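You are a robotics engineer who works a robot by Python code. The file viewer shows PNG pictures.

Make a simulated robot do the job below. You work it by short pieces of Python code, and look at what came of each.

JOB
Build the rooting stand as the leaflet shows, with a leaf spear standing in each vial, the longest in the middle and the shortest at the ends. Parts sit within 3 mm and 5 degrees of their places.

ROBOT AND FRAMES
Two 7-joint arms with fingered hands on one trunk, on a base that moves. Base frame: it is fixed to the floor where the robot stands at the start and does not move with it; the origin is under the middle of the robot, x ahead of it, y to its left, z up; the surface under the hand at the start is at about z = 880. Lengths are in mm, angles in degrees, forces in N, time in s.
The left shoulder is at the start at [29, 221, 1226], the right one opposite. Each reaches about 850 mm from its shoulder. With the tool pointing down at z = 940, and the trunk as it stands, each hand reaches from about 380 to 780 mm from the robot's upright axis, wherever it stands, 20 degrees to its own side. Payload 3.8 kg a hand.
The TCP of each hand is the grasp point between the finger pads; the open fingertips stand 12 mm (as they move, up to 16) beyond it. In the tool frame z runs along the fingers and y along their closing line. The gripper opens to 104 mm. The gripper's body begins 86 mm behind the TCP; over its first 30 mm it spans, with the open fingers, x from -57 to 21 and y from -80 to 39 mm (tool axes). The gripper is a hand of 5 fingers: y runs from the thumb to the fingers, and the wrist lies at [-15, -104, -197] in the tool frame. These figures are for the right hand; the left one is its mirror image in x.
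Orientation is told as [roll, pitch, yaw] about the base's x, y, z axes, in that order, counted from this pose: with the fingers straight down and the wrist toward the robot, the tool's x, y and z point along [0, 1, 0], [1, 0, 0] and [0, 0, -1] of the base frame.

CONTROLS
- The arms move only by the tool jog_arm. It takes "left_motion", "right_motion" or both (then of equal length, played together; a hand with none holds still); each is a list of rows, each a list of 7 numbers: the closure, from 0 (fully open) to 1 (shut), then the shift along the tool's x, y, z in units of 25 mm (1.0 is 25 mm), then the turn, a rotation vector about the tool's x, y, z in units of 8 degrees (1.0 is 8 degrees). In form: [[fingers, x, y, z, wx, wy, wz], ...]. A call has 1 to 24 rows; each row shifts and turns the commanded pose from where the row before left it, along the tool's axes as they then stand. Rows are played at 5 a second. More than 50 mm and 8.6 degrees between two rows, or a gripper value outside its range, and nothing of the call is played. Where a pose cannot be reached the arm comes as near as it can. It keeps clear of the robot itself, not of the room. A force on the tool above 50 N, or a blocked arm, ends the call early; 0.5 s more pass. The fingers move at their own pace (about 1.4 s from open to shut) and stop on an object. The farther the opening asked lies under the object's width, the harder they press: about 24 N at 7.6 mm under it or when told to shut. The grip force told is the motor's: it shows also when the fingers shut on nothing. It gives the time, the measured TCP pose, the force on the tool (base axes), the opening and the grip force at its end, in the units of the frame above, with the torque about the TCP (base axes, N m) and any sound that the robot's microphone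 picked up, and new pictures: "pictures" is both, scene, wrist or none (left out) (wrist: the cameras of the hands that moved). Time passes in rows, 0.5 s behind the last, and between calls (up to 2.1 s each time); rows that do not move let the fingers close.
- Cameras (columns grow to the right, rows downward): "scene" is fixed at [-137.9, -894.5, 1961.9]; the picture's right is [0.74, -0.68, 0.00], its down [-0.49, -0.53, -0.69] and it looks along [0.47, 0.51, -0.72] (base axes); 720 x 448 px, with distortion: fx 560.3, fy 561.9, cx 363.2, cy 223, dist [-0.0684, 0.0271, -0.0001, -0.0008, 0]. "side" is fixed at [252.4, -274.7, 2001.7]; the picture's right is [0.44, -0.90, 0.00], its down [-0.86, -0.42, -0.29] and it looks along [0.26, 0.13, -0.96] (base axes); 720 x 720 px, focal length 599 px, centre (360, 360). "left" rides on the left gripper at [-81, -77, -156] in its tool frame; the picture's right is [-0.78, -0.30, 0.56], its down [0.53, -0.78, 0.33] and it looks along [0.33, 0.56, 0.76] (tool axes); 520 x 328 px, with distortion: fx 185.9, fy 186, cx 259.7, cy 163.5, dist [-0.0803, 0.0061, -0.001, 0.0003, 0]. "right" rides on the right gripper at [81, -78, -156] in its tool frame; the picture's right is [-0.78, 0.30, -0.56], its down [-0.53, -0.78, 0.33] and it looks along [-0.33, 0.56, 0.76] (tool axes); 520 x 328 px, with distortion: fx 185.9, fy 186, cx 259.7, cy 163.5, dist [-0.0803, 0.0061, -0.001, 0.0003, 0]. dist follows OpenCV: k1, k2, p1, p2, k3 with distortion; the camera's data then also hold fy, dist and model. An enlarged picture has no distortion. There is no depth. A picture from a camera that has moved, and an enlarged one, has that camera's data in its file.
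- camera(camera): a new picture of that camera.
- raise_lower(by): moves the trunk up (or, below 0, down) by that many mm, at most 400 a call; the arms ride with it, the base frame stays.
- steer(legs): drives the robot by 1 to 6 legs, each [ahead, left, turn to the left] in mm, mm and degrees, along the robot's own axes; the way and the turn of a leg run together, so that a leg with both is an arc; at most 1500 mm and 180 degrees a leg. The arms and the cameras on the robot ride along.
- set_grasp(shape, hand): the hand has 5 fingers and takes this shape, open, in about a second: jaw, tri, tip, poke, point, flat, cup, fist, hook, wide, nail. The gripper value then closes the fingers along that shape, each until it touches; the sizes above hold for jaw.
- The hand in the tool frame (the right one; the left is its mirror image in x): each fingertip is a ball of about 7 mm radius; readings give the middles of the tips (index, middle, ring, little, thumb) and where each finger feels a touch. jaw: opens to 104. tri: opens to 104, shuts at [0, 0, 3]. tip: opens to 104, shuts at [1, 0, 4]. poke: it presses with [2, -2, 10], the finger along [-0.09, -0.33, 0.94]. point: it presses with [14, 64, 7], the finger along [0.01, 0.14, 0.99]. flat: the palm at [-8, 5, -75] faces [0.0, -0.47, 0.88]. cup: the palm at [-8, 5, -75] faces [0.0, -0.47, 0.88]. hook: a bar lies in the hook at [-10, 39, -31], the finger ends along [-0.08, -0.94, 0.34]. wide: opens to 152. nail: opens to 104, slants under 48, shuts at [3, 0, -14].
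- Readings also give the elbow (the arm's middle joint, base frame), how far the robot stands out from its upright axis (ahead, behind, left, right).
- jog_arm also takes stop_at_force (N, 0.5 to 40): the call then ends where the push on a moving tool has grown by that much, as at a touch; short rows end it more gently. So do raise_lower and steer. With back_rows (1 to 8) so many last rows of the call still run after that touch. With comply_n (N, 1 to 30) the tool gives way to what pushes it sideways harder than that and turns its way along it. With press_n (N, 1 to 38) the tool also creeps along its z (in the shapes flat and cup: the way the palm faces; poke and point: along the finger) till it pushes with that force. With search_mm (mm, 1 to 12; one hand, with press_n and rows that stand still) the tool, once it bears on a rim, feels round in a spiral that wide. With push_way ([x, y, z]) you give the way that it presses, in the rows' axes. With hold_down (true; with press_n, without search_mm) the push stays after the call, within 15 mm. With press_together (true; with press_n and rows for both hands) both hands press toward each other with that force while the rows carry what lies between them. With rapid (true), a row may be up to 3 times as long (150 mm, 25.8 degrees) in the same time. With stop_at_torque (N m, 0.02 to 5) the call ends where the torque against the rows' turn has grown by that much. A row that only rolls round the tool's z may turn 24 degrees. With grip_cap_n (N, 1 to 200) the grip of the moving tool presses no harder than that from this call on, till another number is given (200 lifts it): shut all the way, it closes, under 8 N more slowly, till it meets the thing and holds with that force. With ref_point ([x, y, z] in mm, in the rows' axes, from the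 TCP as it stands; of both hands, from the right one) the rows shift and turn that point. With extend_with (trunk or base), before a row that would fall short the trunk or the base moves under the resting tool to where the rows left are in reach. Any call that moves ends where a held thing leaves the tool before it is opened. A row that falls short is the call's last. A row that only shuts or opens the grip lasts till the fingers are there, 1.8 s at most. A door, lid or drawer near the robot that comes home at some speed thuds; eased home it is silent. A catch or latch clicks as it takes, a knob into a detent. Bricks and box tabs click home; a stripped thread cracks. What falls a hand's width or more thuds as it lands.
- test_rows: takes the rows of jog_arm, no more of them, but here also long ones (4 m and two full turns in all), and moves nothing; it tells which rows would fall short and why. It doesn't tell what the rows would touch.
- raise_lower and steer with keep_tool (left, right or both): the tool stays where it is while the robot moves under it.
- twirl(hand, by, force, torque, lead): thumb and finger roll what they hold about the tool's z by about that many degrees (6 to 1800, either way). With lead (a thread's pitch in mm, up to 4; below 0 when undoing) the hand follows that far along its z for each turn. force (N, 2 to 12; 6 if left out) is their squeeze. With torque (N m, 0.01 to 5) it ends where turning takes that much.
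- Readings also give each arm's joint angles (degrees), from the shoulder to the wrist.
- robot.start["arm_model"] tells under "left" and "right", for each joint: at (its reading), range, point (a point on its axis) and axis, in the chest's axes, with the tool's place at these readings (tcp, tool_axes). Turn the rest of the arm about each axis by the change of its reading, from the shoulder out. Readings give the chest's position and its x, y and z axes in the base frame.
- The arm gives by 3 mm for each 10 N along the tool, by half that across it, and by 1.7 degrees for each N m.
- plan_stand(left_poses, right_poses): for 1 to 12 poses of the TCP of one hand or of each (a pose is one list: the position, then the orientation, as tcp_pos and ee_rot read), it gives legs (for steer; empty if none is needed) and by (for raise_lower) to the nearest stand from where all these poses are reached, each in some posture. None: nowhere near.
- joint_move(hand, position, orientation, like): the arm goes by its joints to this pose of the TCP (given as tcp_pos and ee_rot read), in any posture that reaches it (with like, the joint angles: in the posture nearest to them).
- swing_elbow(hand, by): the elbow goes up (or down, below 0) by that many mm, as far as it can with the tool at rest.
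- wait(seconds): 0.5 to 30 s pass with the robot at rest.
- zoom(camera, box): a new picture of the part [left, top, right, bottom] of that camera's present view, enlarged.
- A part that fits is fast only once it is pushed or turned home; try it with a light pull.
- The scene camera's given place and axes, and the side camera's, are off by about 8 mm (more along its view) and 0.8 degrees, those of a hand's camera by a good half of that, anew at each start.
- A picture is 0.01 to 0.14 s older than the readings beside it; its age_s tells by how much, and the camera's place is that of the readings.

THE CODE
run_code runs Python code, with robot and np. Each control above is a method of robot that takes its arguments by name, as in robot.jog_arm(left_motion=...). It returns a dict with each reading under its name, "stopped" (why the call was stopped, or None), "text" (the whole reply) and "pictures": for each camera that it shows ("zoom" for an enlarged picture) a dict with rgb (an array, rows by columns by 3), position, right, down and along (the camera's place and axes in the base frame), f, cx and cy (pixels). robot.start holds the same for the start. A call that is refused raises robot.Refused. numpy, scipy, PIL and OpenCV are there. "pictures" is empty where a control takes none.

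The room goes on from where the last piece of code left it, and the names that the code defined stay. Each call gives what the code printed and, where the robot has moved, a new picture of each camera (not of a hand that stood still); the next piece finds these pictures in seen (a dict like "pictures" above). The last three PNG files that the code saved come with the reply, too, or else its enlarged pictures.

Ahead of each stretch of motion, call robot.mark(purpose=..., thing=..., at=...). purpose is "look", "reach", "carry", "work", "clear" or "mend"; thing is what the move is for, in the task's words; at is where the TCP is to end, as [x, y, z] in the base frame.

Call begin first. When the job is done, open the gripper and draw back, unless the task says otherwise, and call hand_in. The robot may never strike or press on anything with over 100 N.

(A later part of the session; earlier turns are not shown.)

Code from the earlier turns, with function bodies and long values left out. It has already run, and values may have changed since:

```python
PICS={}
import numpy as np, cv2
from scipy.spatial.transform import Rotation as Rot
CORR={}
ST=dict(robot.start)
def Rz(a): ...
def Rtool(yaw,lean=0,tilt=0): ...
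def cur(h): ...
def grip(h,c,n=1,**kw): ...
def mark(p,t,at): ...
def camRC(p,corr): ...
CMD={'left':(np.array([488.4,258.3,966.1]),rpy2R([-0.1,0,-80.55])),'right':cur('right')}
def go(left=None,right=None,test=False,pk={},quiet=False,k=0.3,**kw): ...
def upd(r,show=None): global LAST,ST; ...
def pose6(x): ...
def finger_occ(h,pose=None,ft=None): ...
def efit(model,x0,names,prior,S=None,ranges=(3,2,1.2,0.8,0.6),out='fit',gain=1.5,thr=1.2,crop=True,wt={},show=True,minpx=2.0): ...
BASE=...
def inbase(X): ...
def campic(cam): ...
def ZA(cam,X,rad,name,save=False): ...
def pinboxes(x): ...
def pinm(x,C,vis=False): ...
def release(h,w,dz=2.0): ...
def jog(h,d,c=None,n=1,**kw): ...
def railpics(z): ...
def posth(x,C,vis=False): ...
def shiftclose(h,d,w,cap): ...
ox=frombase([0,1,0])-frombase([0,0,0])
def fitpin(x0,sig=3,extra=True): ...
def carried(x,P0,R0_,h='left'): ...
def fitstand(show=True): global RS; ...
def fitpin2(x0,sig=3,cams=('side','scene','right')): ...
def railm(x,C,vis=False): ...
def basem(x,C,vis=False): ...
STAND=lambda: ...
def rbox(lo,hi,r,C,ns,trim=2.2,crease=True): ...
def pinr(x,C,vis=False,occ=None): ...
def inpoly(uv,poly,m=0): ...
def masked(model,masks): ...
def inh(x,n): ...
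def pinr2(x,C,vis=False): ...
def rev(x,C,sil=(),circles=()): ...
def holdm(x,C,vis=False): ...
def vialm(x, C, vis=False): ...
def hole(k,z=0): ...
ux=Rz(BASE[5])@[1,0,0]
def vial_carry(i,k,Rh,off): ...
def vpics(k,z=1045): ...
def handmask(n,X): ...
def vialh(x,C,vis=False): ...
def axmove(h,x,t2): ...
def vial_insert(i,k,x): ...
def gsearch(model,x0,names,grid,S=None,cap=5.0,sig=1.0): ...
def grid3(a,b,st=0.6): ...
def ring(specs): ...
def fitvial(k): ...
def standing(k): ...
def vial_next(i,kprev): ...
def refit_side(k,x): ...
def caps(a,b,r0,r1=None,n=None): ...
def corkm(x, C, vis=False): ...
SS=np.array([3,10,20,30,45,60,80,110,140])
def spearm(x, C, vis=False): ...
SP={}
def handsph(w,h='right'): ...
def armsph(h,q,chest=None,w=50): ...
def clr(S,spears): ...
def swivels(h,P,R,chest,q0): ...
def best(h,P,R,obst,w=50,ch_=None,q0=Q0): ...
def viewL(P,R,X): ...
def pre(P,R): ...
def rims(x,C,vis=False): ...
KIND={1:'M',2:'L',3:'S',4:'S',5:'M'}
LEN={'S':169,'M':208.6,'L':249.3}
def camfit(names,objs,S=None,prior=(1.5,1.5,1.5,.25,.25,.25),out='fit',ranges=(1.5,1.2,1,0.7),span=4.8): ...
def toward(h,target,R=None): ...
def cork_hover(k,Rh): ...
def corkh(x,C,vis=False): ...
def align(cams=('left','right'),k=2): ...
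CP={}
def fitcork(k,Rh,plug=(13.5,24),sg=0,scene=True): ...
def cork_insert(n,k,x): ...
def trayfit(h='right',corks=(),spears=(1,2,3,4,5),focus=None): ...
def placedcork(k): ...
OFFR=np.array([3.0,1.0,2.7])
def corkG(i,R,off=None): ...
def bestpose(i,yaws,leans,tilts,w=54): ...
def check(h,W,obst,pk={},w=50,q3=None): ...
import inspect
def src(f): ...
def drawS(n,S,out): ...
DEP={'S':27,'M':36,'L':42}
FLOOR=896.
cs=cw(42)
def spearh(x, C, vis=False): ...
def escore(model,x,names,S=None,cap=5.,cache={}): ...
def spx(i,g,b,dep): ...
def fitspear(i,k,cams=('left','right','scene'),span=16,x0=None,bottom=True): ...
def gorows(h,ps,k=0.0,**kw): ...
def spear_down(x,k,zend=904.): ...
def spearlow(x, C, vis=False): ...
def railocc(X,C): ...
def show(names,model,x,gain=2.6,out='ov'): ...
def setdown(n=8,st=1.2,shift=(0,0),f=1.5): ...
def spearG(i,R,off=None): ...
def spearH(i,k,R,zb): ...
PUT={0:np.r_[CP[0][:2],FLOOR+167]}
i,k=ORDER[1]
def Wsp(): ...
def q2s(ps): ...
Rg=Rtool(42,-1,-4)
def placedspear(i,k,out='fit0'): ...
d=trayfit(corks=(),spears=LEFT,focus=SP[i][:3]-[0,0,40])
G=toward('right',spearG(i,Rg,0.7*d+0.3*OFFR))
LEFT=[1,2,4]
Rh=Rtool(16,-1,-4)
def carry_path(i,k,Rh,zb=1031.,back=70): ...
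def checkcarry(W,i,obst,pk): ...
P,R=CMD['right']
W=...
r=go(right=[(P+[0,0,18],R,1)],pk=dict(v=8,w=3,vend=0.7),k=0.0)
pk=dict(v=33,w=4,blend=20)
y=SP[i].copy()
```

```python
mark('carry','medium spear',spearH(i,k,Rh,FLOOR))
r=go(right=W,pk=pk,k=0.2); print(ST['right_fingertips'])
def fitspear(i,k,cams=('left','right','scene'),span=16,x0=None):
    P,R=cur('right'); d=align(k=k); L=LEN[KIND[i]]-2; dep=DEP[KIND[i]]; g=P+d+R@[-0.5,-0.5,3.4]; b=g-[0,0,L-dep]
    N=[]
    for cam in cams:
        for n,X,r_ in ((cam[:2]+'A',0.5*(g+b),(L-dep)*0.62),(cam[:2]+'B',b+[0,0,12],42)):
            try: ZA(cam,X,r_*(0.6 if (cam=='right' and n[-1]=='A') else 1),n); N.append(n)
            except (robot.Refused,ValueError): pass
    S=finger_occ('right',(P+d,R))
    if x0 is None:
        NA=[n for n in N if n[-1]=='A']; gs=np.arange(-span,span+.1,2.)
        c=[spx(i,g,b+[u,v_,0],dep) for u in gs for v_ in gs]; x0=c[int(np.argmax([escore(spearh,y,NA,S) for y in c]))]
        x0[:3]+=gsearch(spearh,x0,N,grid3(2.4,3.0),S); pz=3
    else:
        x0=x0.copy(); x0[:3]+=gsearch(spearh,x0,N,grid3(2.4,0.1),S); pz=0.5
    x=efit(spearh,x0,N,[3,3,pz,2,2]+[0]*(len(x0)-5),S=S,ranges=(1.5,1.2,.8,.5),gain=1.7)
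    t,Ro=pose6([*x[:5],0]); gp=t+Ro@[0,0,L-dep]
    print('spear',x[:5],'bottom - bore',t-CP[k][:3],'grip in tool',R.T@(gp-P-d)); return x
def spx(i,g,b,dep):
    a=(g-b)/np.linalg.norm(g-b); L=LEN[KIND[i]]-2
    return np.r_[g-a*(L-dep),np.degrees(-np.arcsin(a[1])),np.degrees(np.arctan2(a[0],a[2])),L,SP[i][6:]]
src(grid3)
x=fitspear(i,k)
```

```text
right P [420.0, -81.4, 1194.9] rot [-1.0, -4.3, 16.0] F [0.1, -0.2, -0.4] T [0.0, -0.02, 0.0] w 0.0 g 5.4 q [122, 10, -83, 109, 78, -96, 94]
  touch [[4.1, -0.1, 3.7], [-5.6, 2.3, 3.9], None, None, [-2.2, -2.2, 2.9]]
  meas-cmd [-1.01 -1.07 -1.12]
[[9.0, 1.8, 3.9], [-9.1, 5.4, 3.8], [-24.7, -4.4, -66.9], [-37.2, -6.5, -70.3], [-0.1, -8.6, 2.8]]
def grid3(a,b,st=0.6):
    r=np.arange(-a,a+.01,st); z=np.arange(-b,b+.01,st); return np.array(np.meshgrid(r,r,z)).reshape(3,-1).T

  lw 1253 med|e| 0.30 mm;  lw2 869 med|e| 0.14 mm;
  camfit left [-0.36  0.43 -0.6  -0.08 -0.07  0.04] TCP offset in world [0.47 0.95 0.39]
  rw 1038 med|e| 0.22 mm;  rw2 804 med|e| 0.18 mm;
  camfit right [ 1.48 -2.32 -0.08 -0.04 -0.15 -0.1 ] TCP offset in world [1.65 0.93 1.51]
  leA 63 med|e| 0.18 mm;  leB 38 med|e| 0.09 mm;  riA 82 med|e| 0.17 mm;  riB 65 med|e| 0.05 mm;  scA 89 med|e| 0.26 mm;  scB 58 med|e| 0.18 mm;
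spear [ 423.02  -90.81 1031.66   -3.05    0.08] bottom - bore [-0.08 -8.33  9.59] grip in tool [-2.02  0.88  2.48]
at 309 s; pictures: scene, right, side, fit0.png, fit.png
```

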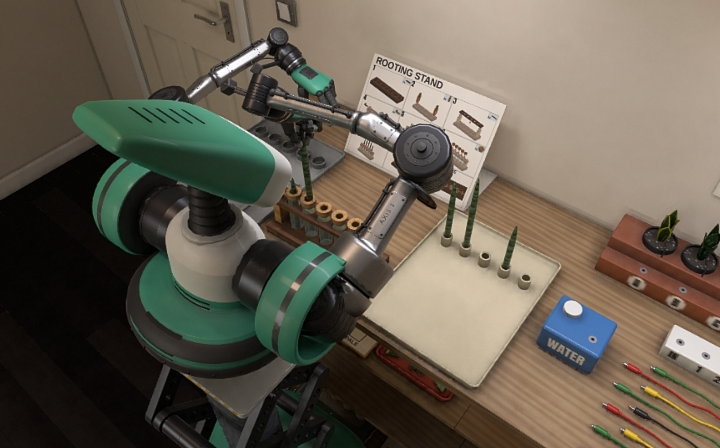

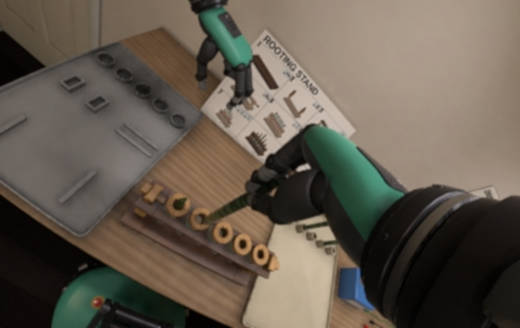

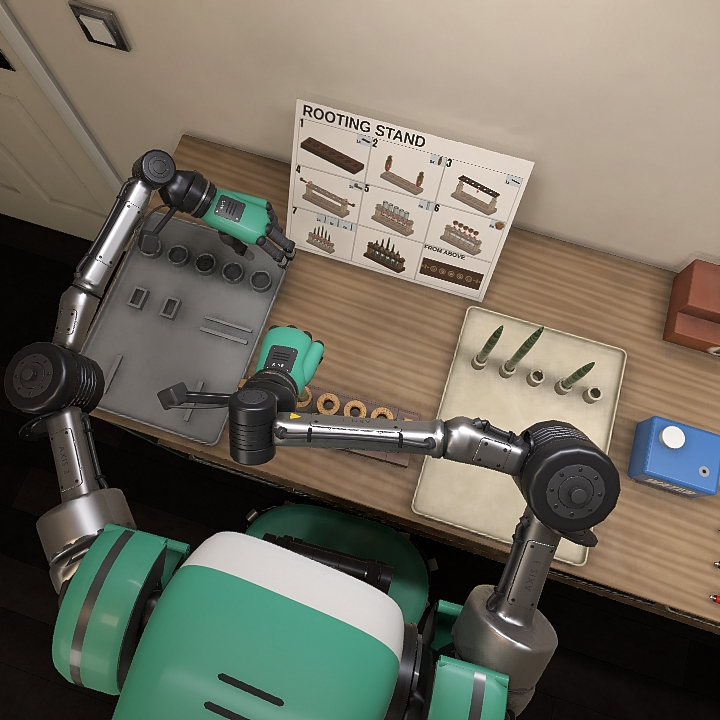

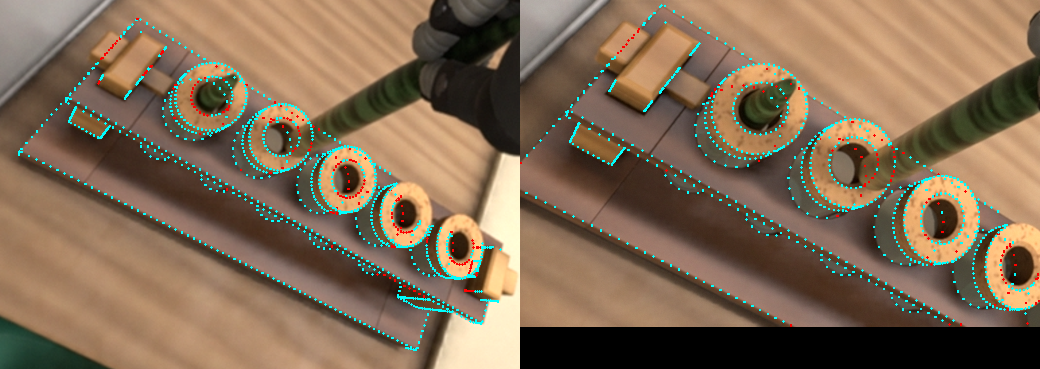

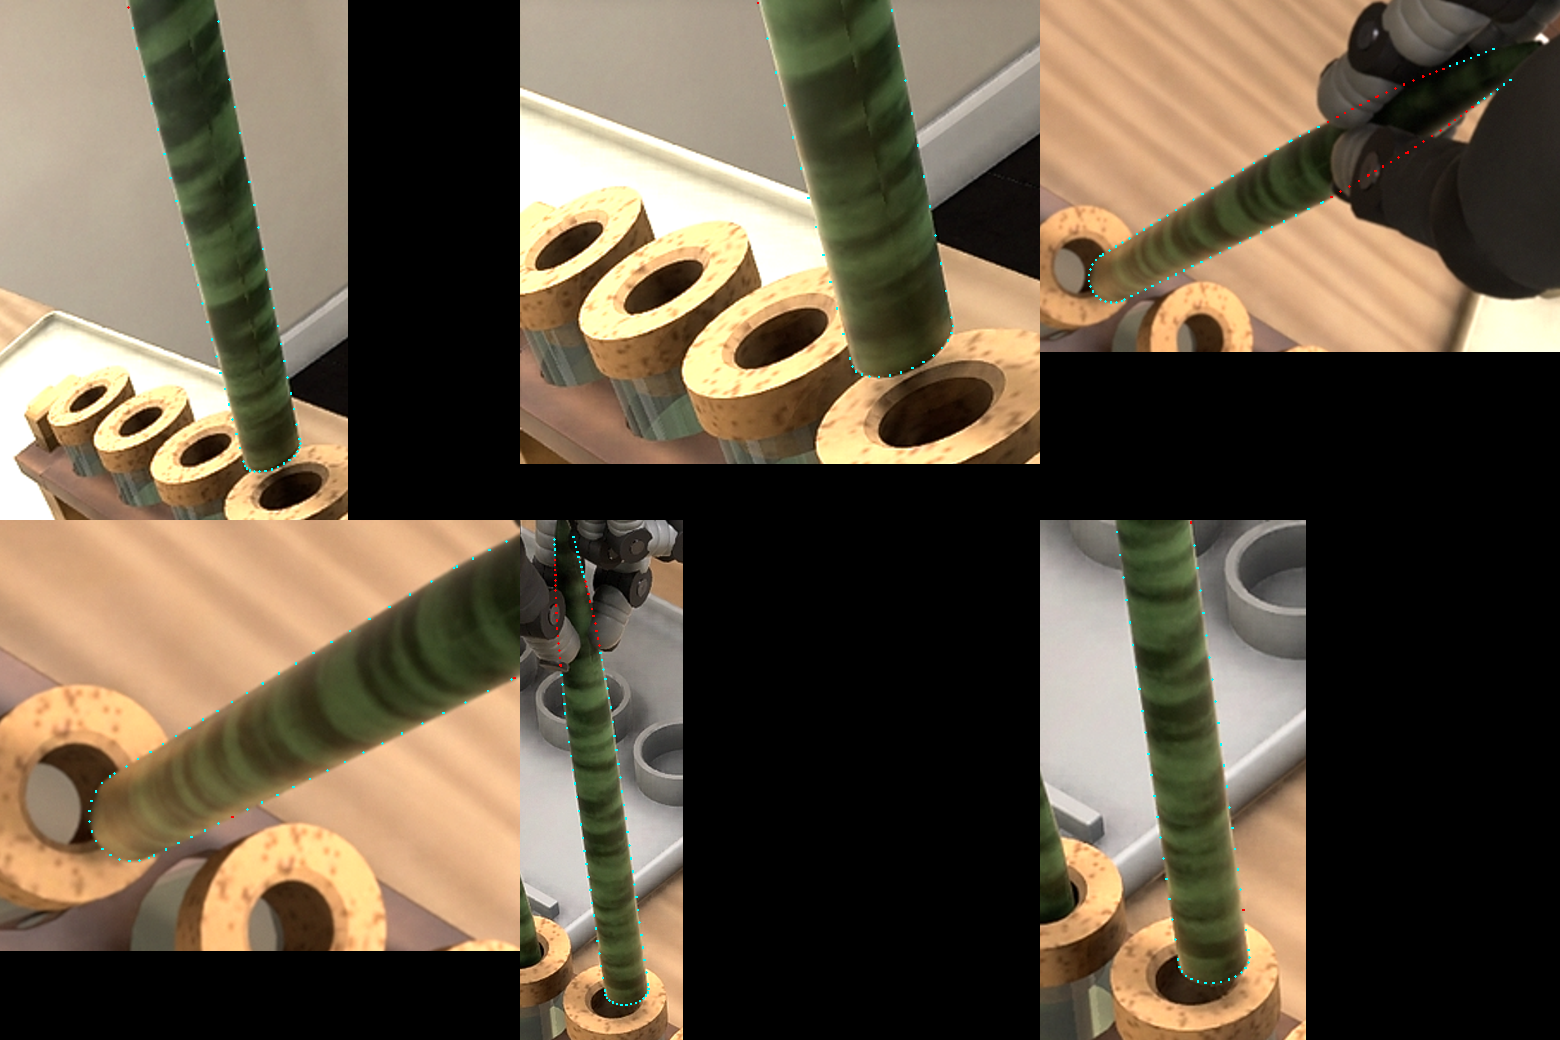

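```python
def target(k,m=0.8):
    e=hole(k)[:2]+[0.15,0.25]-CP[k][:2]; n=np.linalg.norm(e); return CP[k][:2]+e*min(1,m/n)
def upright(i,k,x):
    P1,R1=axmove('right',x,[*target(k,0.4),CP[k][2]+4.5]); P0,R0_=cur('right')
    r=go(right=[(P1,R1,1)],pk=dict(v=4,w=1.6),k=0.0)
    y=carried(np.r_[x[:5],0],P0,R0_,'right'); x0=x.copy(); x0[:5]=y[:5]; print('expected',x0[:5])
    return fitspear(i,k,x0=x0)
mark('carry','medium spear',spearH(i,k,Rh,FLOOR))
x=upright(i,k,x)
```

```text
right P [419.9, -82.3, 1190.8] rot [1.8, -5.0, 15.8] F [0.4, 0.1, -0.8] T [0.01, 0.0, -0.03] w 0.0 g 5.6 q [121, 12, -83, 112, 77, -95, 96]
  touch [[2.7, 0.1, 3.7], [-5.7, 3.2, 3.9], None, None, [-1.8, -3.5, 3.2]]
  meas-cmd [-0.47 -1.07 -0.21]
expected [ 422.67  -83.51 1027.29   -0.18    0.17]
  lw 1251 med|e| 0.30 mm;  lw2 893 med|e| 0.23 mm;
  camfit left [-0.35  0.49 -0.51 -0.08 -0.07  0.04] TCP offset in world [0.53 0.94 0.29]
  rw 1024 med|e| 0.22 mm;  rw2 763 med|e| 0.22 mm;
  camfit right [ 1.84 -1.54  1.77 -0.12 -0.09 -0.11] TCP offset in world [ 2.55 -0.53  0.13]
  leA 60 med|e| 0.22 mm;  leB 37 med|e| 0.13 mm;  riA 83 med|e| 0.09 mm;  riB 66 med|e| 0.04 mm;  scA 90 med|e| 0.23 mm;  scB 55 med|e| 0.17 mm;
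spear [ 421.33  -84.06 1027.27   -0.58    0.39] bottom - bore [-1.78 -1.57  5.2 ] grip in tool [0.37 0.01 1.09]
at 311 s; pictures: scene, right, side, fit0.png, fit.png
```

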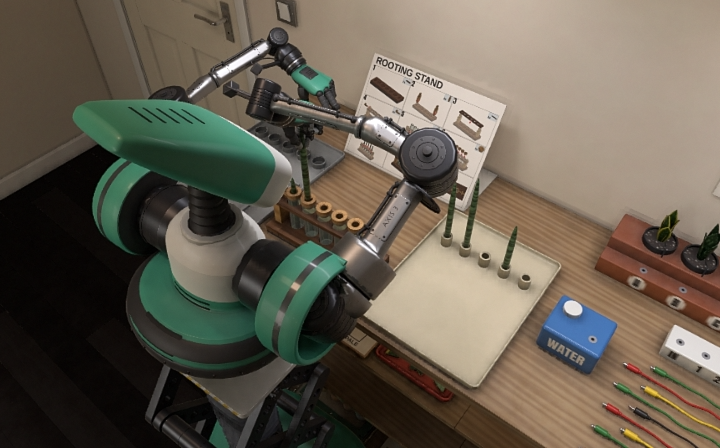

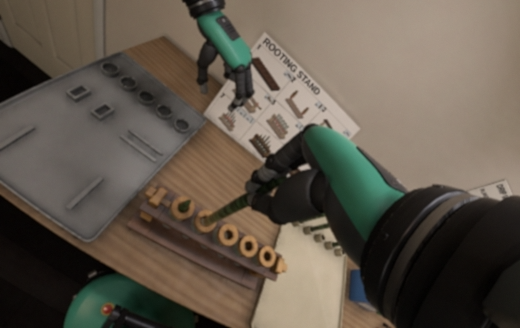

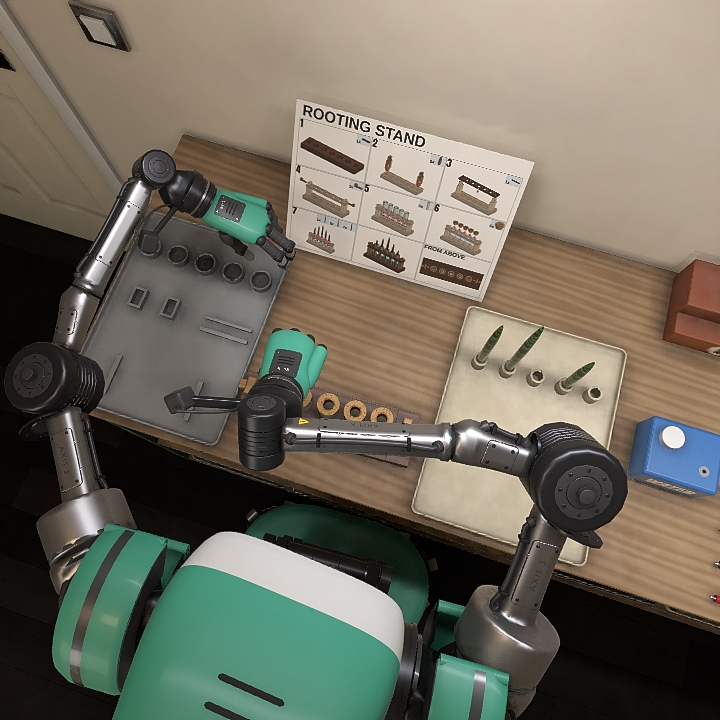

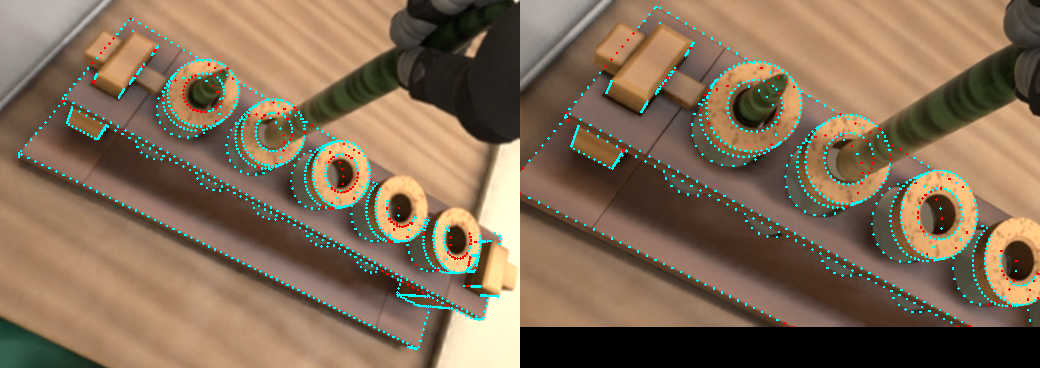

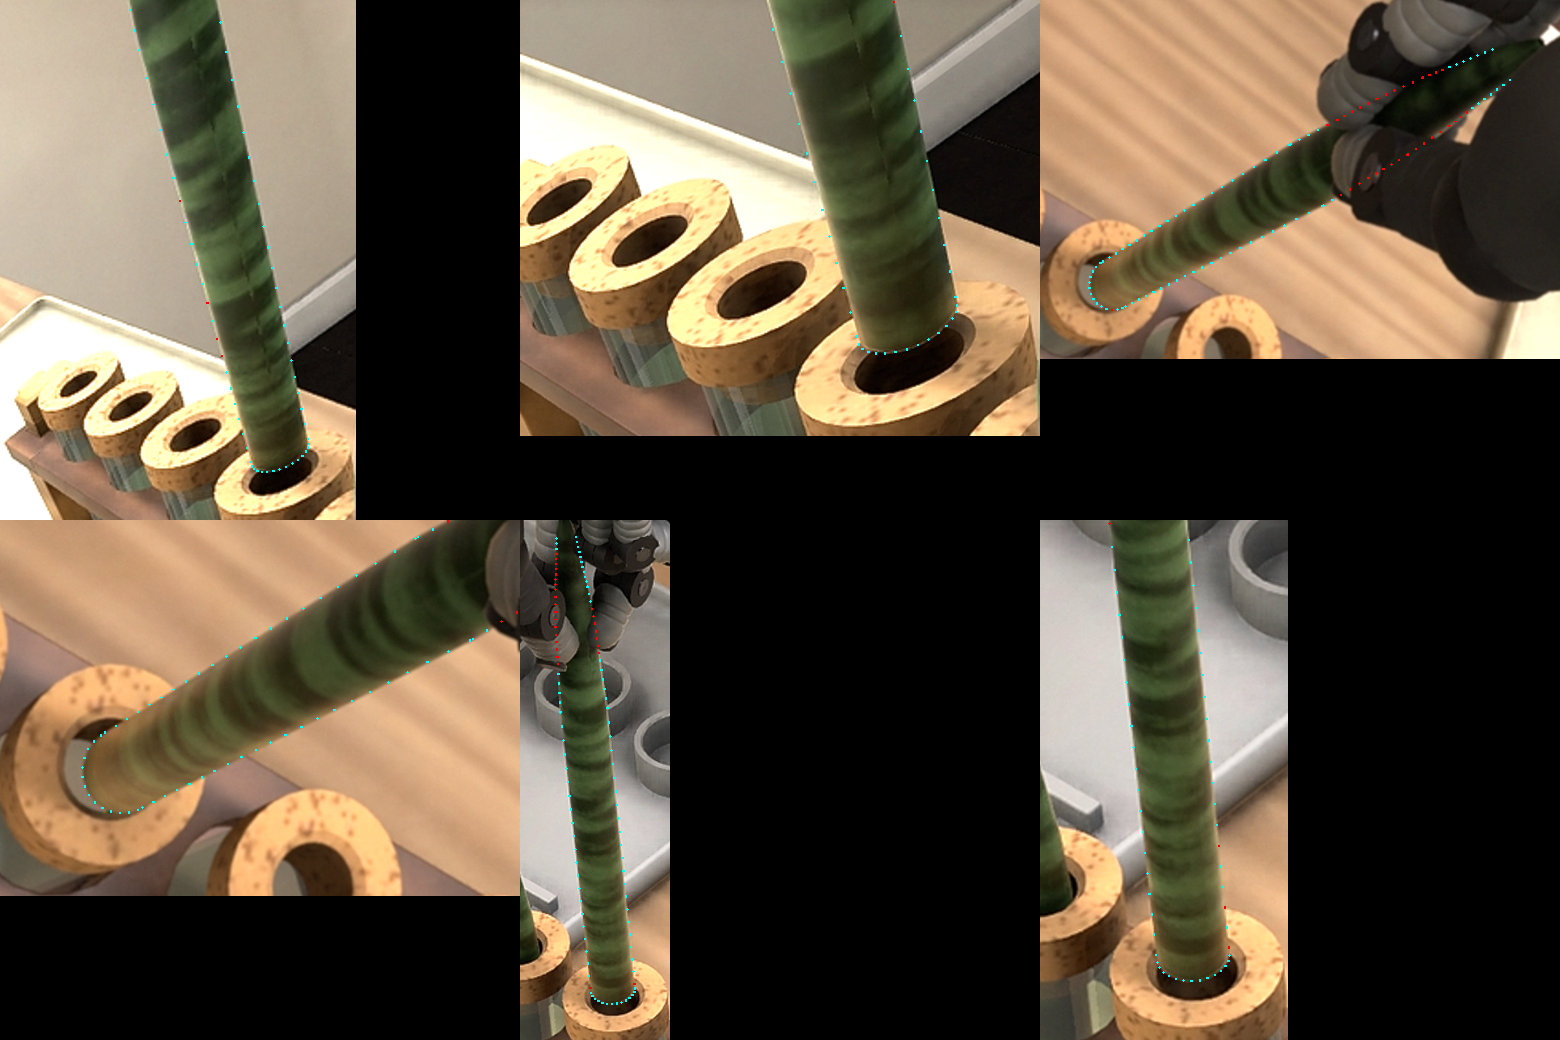

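```python
Rb_=Rz(BASE[5])
def hidden(X,C,k):
    Xb=(X-BASE[:3])@Rb_; Cb=(C-BASE[:3])@Rb_; hb=inbase(hole(k)); out=np.zeros(len(X),bool)
    def at(z):
        s=(z-Xb[:,2])/(Cb[2]-Xb[:,2]); return s,Xb+(Cb-Xb)*s[:,None]
    for z in (68,75,81.5):
        s,Q=at(z); out|=(s>0)&(np.abs(Q[:,0])<29.5)&(np.abs(Q[:,1])<154)
    s,Q=at(0.5); out|=(s>0)&(np.hypot(Q[:,0],Q[:,1]-hb[1])>16.5)
    for z in np.arange(2,112,6.):
        s,Q=at(z); out|=(s>0)&(np.abs(Q[:,0])<23)&(np.abs(np.abs(Q[:,1])-137.3)<10)
    for z in (102,108,113.5):
        s,Q=at(z)
        for j in range(5): out|=(s>0)&(np.hypot(Q[:,0],Q[:,1]-inbase(hole(j))[1])<20)
    return out
def inm(k):
    def m(x,C,vis=False):
        L=x[5]; top=1026-x0z[0]; s=np.r_[SS[SS<L-top-4],L-top]; r=np.interp(s,SS,x[6:])
        P,T,V=rev(x,C,[(r[j],L-s[j],r[j+1],L-s[j+1],6) for j in range(len(s)-1)]+[(7.9,3,7.9,66,24)],[(7.9,0,24,'near')])
        return V&~hidden(P,C,k) if vis else (P,T)
    return m
x0z=[896.]
def fitin(i,k,x0,held=True,cams=('scene','left','right'),pz=1.0,out='fit'):
    x0z[0]=x0[2]; L=x0[5]; X=np.r_[CP[k][:2],x0[2]]; N=[]; S=None
    if held: d=align(k=k); P,R=cur('right'); S=finger_occ('right',(P+d,R))
    else: align(('left',))
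    for cam in cams:
        for n,Y,r_ in ((cam[:2]+'U',X+[0,0,(L+1022-x0[2])/2],max(35,(L+x0[2]-1022)*(0.55 if cam in('scene','side') else 0.8))),(cam[:2]+'L',X+[0,0,22],40)):
            if cam=='side' and n[-1]=='L': continue
            try: ZA(cam,Y,r_,n); N.append(n)
            except (robot.Refused,ValueError): pass
    m=inm(k); x0=x0.copy()
    N=[n for n in N if (m(x0,camRC(PICS[n],CORR)[1],True)).sum()>3]
    v=efit(m,x0,N,[2,2,pz,1,1]+[0]*(len(x0)-5),S=S,ranges=(1.8,1.2,.8,.5),out=out,thr=.6,gain=2.2)
    t,Ro=pose6([*v[:5],0]); h_=inbase(hole(k)); f=lambda z:(inbase(t+Ro@[0,0,z])-h_)[:2]
    print('spear in',k,'tilt',v[3:5],'bottom',f(0),'z',t[2],'at cork',f(1016-t[2]),'(cork',(inbase(CP[k][:3])-h_)[:2],') tip',f(L),'tip z',(t+Ro@[0,0,L])[2]); return v
def spear_down(x,k,zend=904.):
    z=x[2]; zs=[]
    for st in(2.0,2.5,3,5,8): z-=st; zs.append(z)
    n=int(np.ceil((z-zend-5)/12)); zs+=list(np.linspace(z,zend+5,n+1)[1:])+[zend+1.5,zend]
    ps=[(*axmove('right',x,[*target(k,0.0 if z_>1000 else 0.8),z_]),1.0) for z_ in zs]
    return gorows('right',ps,stop_at_force=3)
P0,R0_=cur('right'); mark('carry','medium spear',spearH(i,k,Rh,FLOOR))
r=spear_down(x,k); print(ST['right_fingertips'])
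y=x.copy(); y[:5]=carried(np.r_[x[:5],0],P0,R0_,'right')[:5]; print(y[:5])
v=fitin(i,k,y)
```

```text
right P [421.7, -81.4, 1066.9] rot [2.7, -5.4, 15.7] F [0.6, -0.8, 0.4] T [-0.01, -0.04, -0.01] w 0.0 g 5.3 q [112, 11, -97, 119, 62, -88, 108]
  touch [[2.5, 0.0, 3.6], [-6.4, 1.5, 3.6], None, None, [-1.9, -3.0, 2.4]]
  meas-cmd [ 1.26  0.45 -0.85] stopped None
[[8.1, 2.8, 4.1], [-9.1, 5.4, 3.8], [-24.7, -4.4, -66.9], [-37.2, -6.5, -70.3], [0.4, -8.5, 1.4]]
[423.53 -80.39 903.37   0.39   0.25]
Traceback (most recent call last):
  File "code84", line 10, in camfit
    W=[m(x,C) for m,x in objs]; X=np.vstack([w[0] for w in W]); T=np.vstack([w[1] for w in W]); V=np.concatenate([m(x,C,True) for m,x in objs])&(((X-C)@R[:,2])>50)
                                                                                                                  ~^^^^^^^^^^
  File "code53", line 7, in railm
    if vis: return ~hidden(P,R.T@(C-t),[((-hw,-hl,-11.7),(hw,hl,0))]+[((-15,s*sy-8,0),(15,s*sy+8,22)) for s in(-1,1)])
                    ~~~~~~^^^^^^^^^^^^^^^^^^^^^^^^^^^^^^^^^^^^^^^^^^^^^^^^^^^^^^^^^^^^^^^^^^^^^^^^^^^^^^^^^^^^^^^^^^^^
  File "code140", line 3, in hidden
    Xb=(X-BASE[:3])@Rb_; Cb=(C-BASE[:3])@Rb_; hb=inbase(hole(k)); out=np.zeros(len(X),bool)
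                                                        ~~~~^^^
  File "code61", line 3, in hole
    def hole(k,z=0): return frombase([0,(2-k)*46.72,z])   # k=0 left ... 4 right
                                         ~^~
TypeError: unsupported operand type(s) for -: 'int' and 'list'
at 316 s; pictures: scene, right, side, 824_zoom.png, 826_zoom.png
```

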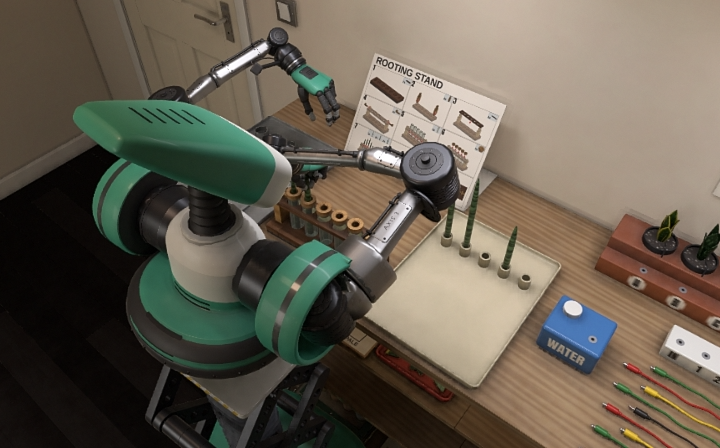

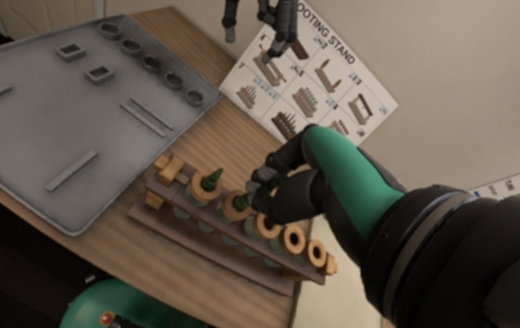

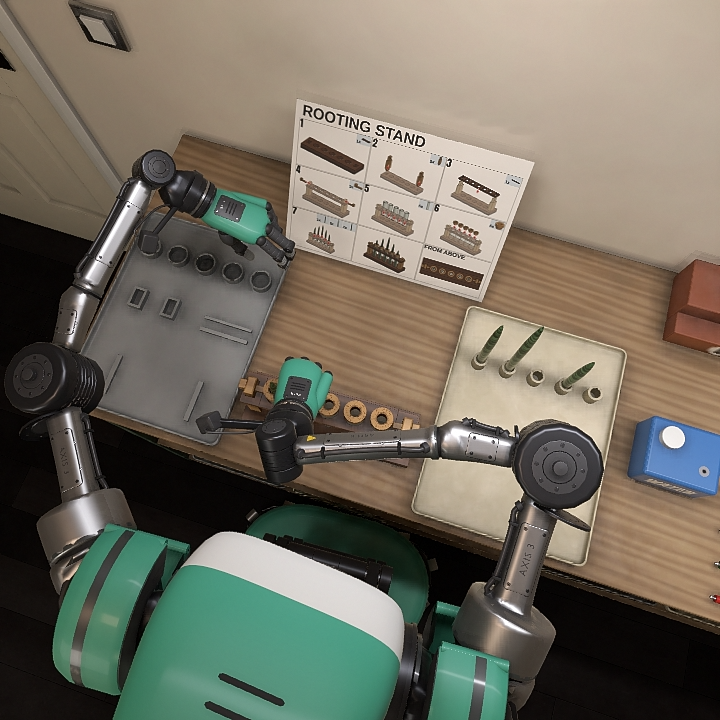

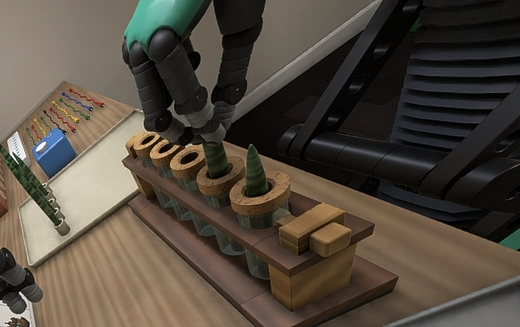

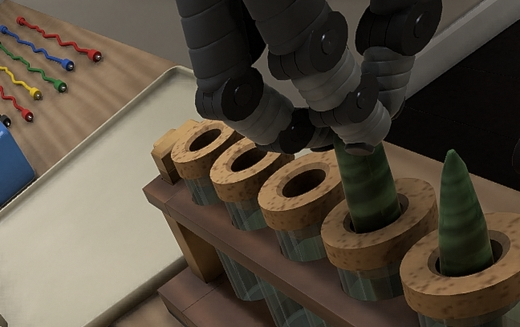

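```python
import linecache,re
hid_stand=hidden
found=[]
for n_ in range(1,140):
    L_=linecache.getlines('code%d'%n_)
    for j,l in enumerate(L_):
        if l.startswith('def hidden('):
            e=j+1
            while e<len(L_) and L_[e].startswith(' '): e+=1
            found.append((n_,''.join(L_[j:e])))
print([f[0] for f in found]); print(found[-1][1]); exec(found[-1][1])
exec(inspect.getsource(inm).replace('~hidden(','~hid_stand('))
# other names redefined lately
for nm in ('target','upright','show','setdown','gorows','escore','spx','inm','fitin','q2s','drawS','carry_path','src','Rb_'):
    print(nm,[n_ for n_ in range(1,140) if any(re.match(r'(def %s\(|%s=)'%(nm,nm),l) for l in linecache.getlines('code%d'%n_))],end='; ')
v=fitin(i,k,y)
```

```text
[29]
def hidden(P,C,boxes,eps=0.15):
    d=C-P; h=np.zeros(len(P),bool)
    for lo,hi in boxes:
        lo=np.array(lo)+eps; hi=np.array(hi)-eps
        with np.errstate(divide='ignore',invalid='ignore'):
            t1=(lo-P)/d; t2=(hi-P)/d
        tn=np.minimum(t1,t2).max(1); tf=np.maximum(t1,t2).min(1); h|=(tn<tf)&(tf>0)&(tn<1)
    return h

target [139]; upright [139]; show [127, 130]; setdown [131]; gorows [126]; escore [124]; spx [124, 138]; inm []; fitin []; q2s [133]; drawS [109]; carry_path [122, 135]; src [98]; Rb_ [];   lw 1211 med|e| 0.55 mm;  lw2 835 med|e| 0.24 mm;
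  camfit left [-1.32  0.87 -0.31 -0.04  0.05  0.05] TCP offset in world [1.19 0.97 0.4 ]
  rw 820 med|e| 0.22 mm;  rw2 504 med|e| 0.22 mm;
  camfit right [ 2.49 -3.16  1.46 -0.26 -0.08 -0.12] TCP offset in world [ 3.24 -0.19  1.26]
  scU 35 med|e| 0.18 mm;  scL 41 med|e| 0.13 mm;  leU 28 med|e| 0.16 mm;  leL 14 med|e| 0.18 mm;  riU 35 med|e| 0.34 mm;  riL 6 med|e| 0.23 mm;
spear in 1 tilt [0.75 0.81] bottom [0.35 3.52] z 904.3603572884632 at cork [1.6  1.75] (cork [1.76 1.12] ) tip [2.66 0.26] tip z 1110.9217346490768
at 316 s; pictures: fit0.png, fit.png
```

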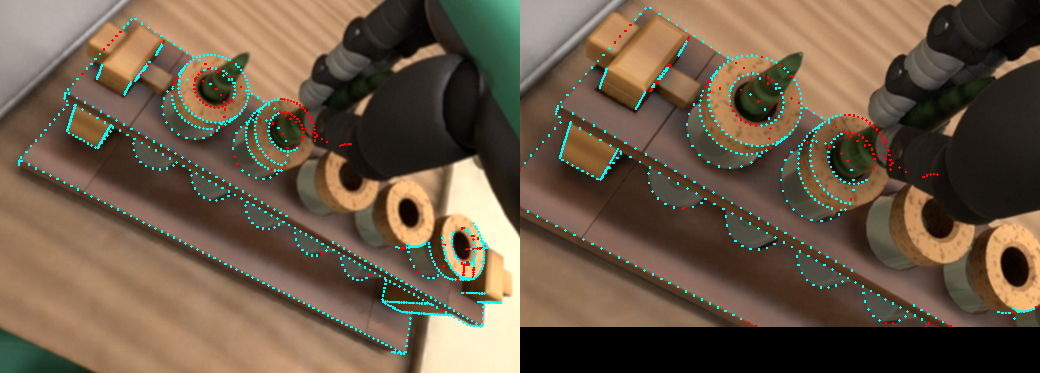

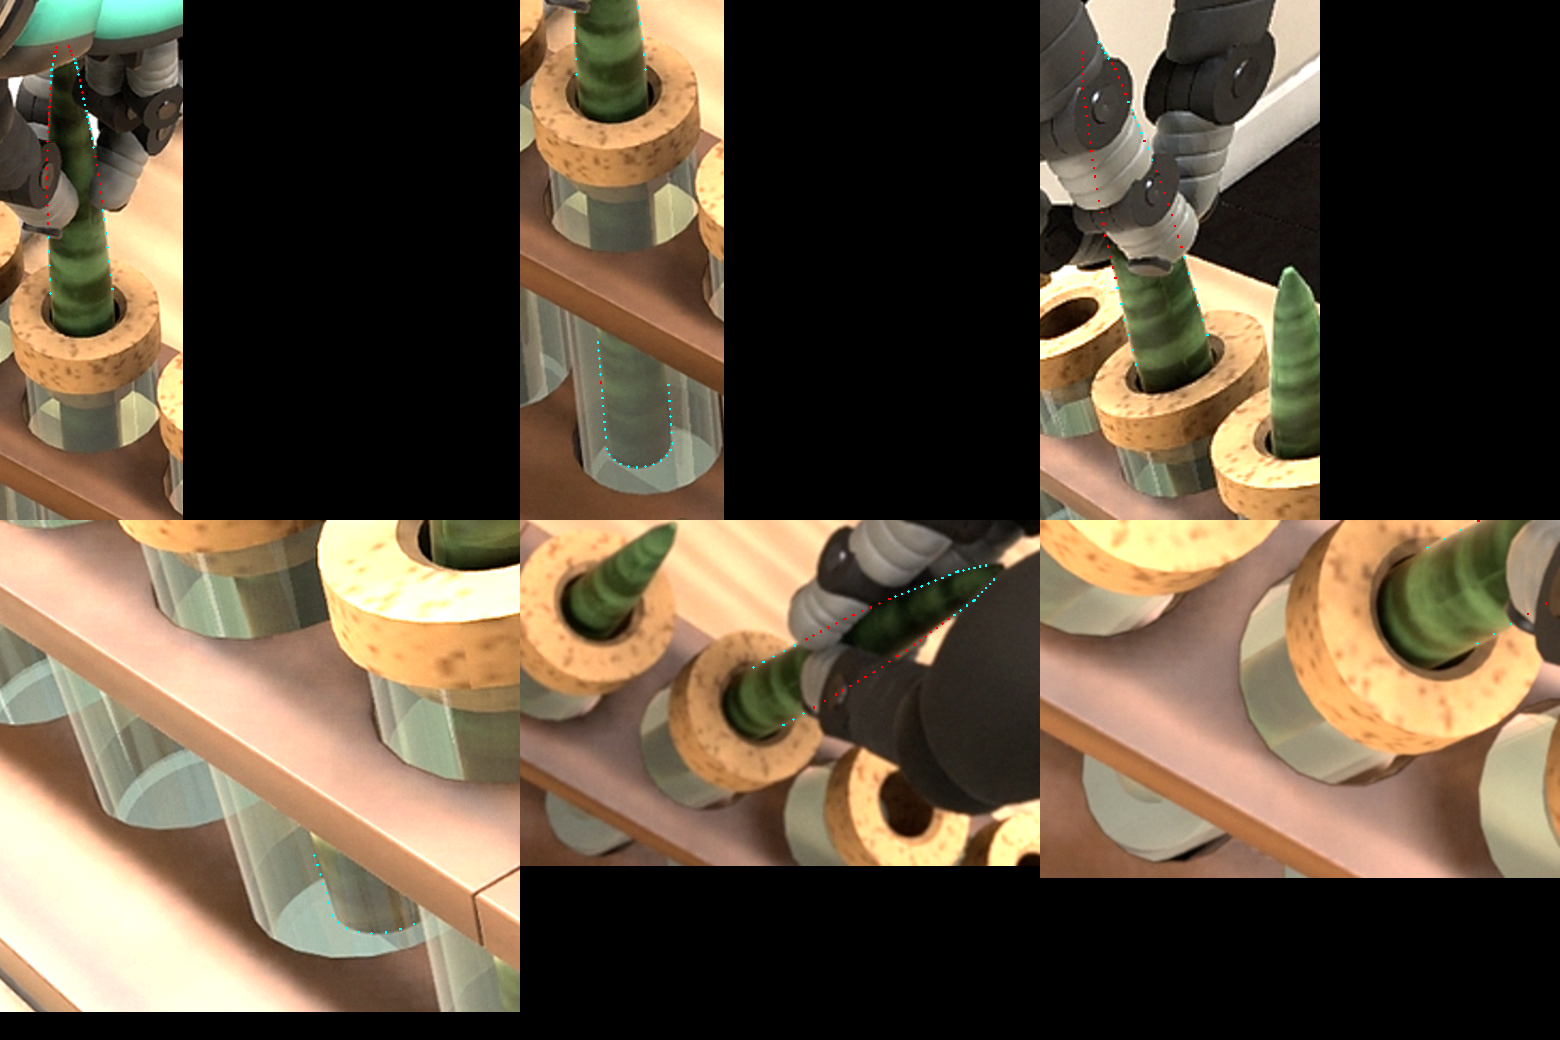

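```python
def setdown2(v,k,m=0.9,zmin=892.5,f=1.5):
    z=v[2]; zs=[z-0.8,z-1.8]; z-=1.8
    while z>zmin: z-=1.2; zs.append(z)
    ps=[(*axmove('right',v,[*target(k,m),z_]),1.0) for z_ in zs]
    P,R=CMD['right']; ps[0]=(0.5*(ps[0][0]+P),(Rot.from_rotvec(0.5*Rot.from_matrix(ps[0][1]@R.T).as_rotvec()).as_matrix()@R),1.0)
    P0,R0_=cur('right'); r=gorows('right',ps,stop_at_force=f)
    y=v.copy(); y[:5]=carried(np.r_[v[:5],0],P0,R0_,'right')[:5]; print('expected',y[:5]); return y
y=setdown2(v,k)
v=fitin(i,k,y)
```

```text
STOPPED: stopped in row 10 (right hand): the force on the tool changed by as much as was asked; the commanded pose now lies on the row's line, as far along as the tool got
right P [418.5, -82.2, 1058.2] rot [1.8, -6.0, 15.8] F [0.0, 0.1, 1.1] T [-0.02, 0.01, -0.04] w 0.0 g 5.6 q [112, 10, -98, 119, 61, -88, 109]
  touch [[2.7, -0.2, 4.0], [-5.8, 2.5, 3.8], None, None, [-2.1, -3.1, 2.8]]
  extra {'stopped in row 10 (right hand)': "the force on the tool changed by as much as was asked; the commanded pose now lies on the row's line, as far along as the tool got"}
  meas-cmd [-0.83  0.15  3.07] stopped stopped in row 10 (right hand): the force on the tool changed by as much as was asked; the commanded pose now lies on the row's line, as far along as the tool got
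expected [420.36 -83.21 895.67   0.06  -0.01]
  lw 1198 med|e| 0.54 mm;  lw2 822 med|e| 0.23 mm;
  camfit left [-1.16  0.98 -0.28 -0.03  0.03  0.03] TCP offset in world [1.15 1.   0.27]
  rw 792 med|e| 0.22 mm;  rw2 489 med|e| 0.20 mm;
  camfit right [ 1.27 -2.79  0.72 -0.21 -0.2  -0.01] TCP offset in world [1.84 0.96 0.79]
  scU 23 med|e| 0.36 mm;  scL 30 med|e| 0.45 mm;  leU 8 med|e| 0.36 mm;  leL 8 med|e| 0.17 mm;  riU 35 med|e| 0.27 mm;  riL 8 med|e| 0.17 mm;
spear in 1 tilt [ 0.23 -0.19] bottom [-0.19  1.72] z 895.7891429184134 at cork [-0.68  1.33] (cork [1.76 1.12] ) tip [-1.04  1.05] tip z 1102.3863438734588
at 319 s; pictures: scene, right, side, fit0.png, fit.png
```

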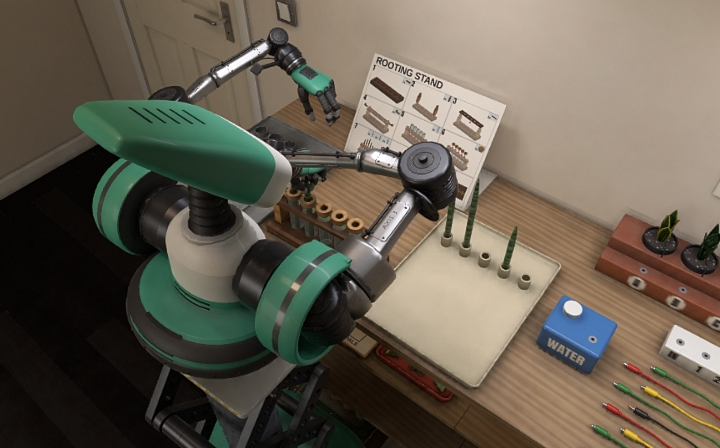

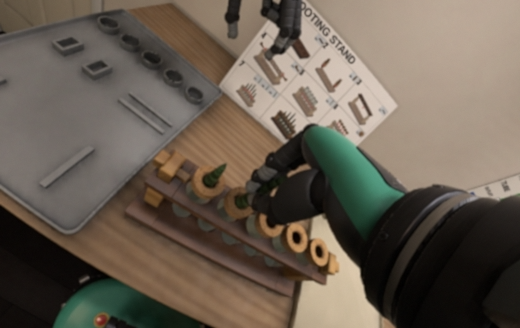

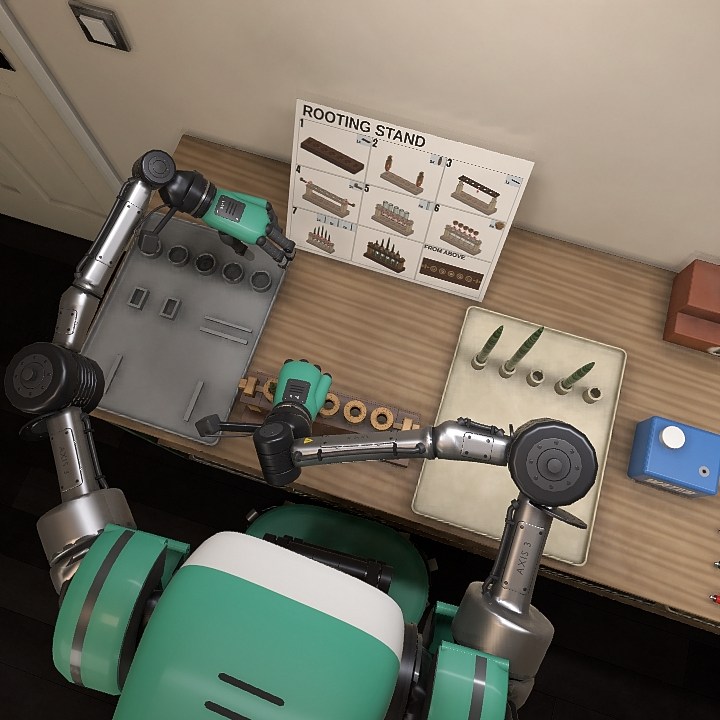

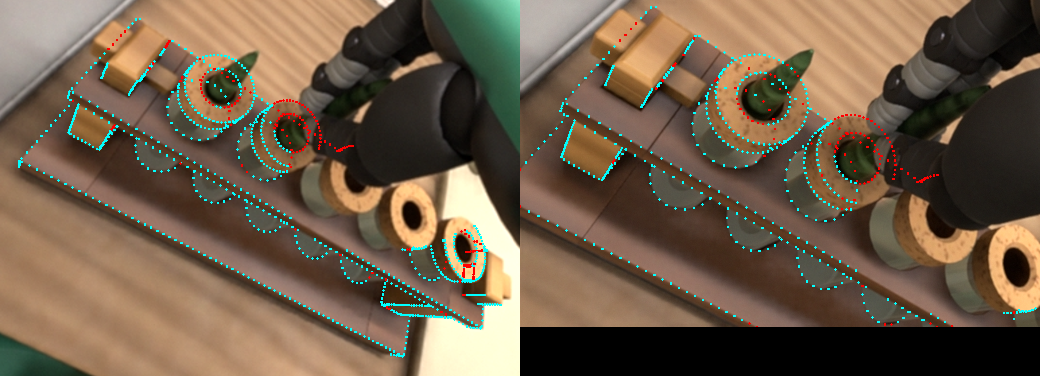

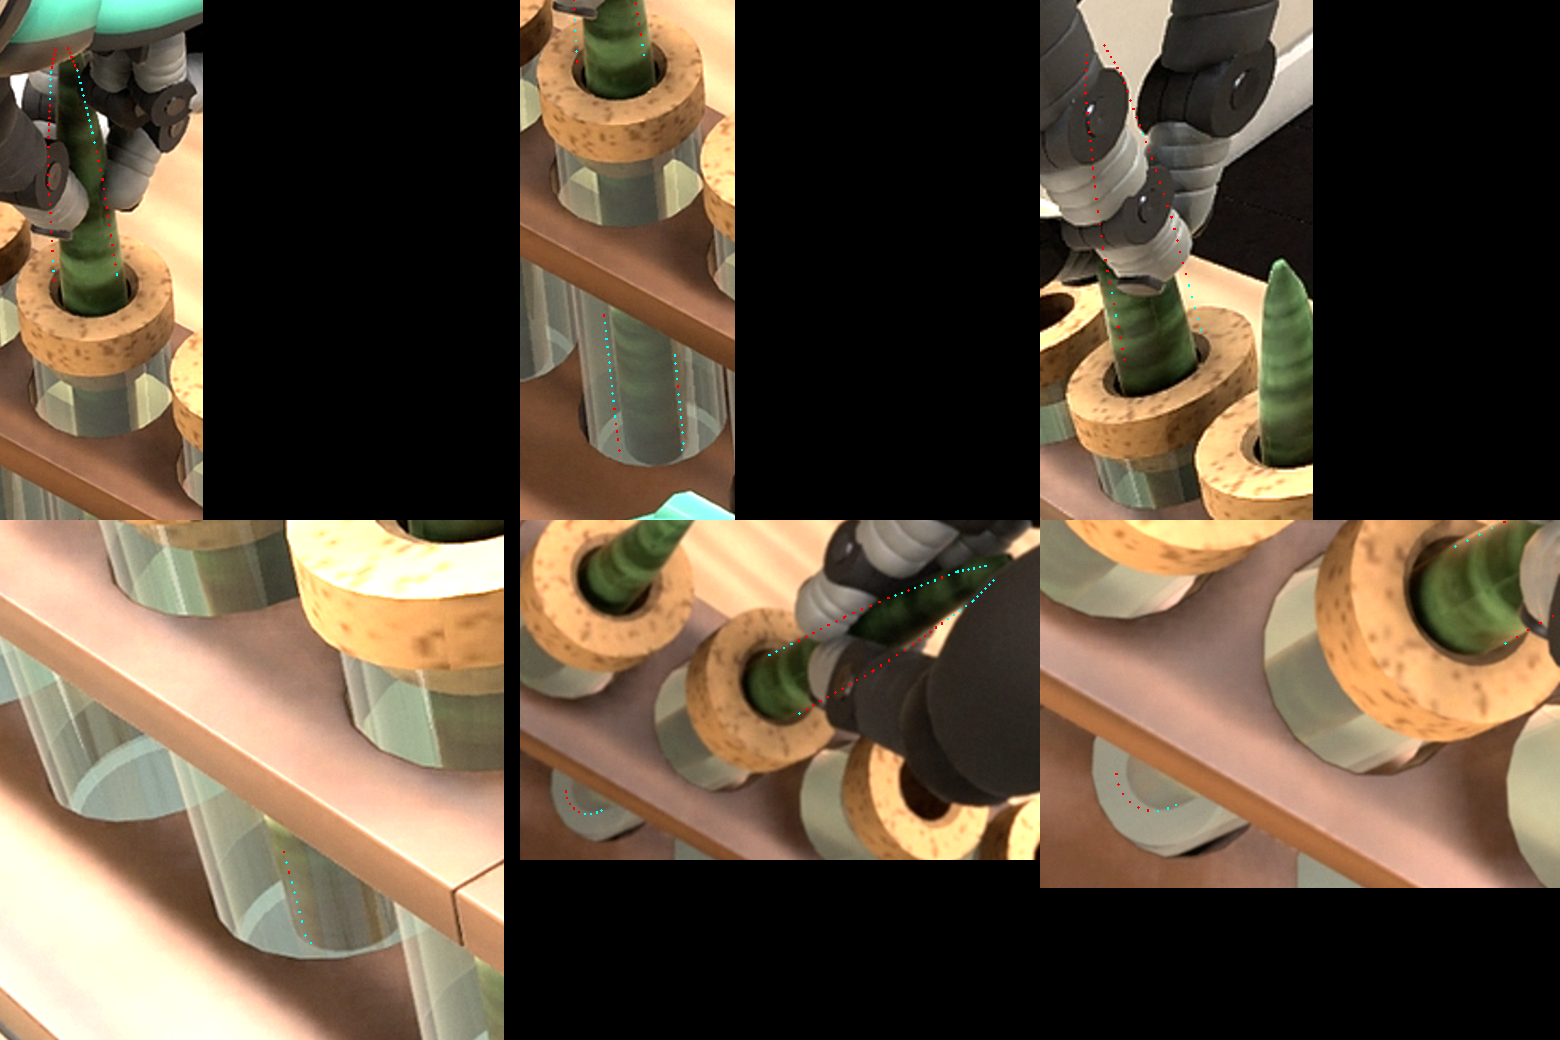

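```python
s_=inspect.getsource(fitin)
s_=s_.replace("    v=efit(m,x0,N,","    x0[:3]+=gsearch(m,x0,N,grid3(3.0,1.2 if pz<2 else 3.0),S,cap=3)\n    v=efit(m,x0,N,").replace("ranges=(1.8,1.2,.8,.5)","ranges=(1.3,1,.8,.5)")
exec(s_); FITIN_SRC=s_
y[2]=897.2
v=fitin(i,k,y)
```

```text
lw 1207 med|e| 0.56 mm;  lw2 806 med|e| 0.24 mm;
  camfit left [-1.22  0.93 -0.33 -0.04  0.04  0.03] TCP offset in world [1.16 1.04 0.34]
  rw 803 med|e| 0.22 mm;  rw2 495 med|e| 0.22 mm;
  camfit right [ 1.18 -2.79  0.77 -0.22 -0.18 -0.03] TCP offset in world [1.85 0.96 0.74]
  scU 29 med|e| 0.20 mm;  scL 37 med|e| 0.29 mm;  leU 12 med|e| 0.45 mm;  leL 11 med|e| 0.12 mm;  riU 32 med|e| 0.22 mm;  riL 11 med|e| 0.02 mm;
spear in 1 tilt [0.2  0.01] bottom [0.54 0.45] z 897.054349535405 at cork [0.48 0.05] (cork [1.76 1.12] ) tip [ 0.43 -0.25] tip z 1103.653139979957
at 319 s; pictures: fit0.png, fit.png
```

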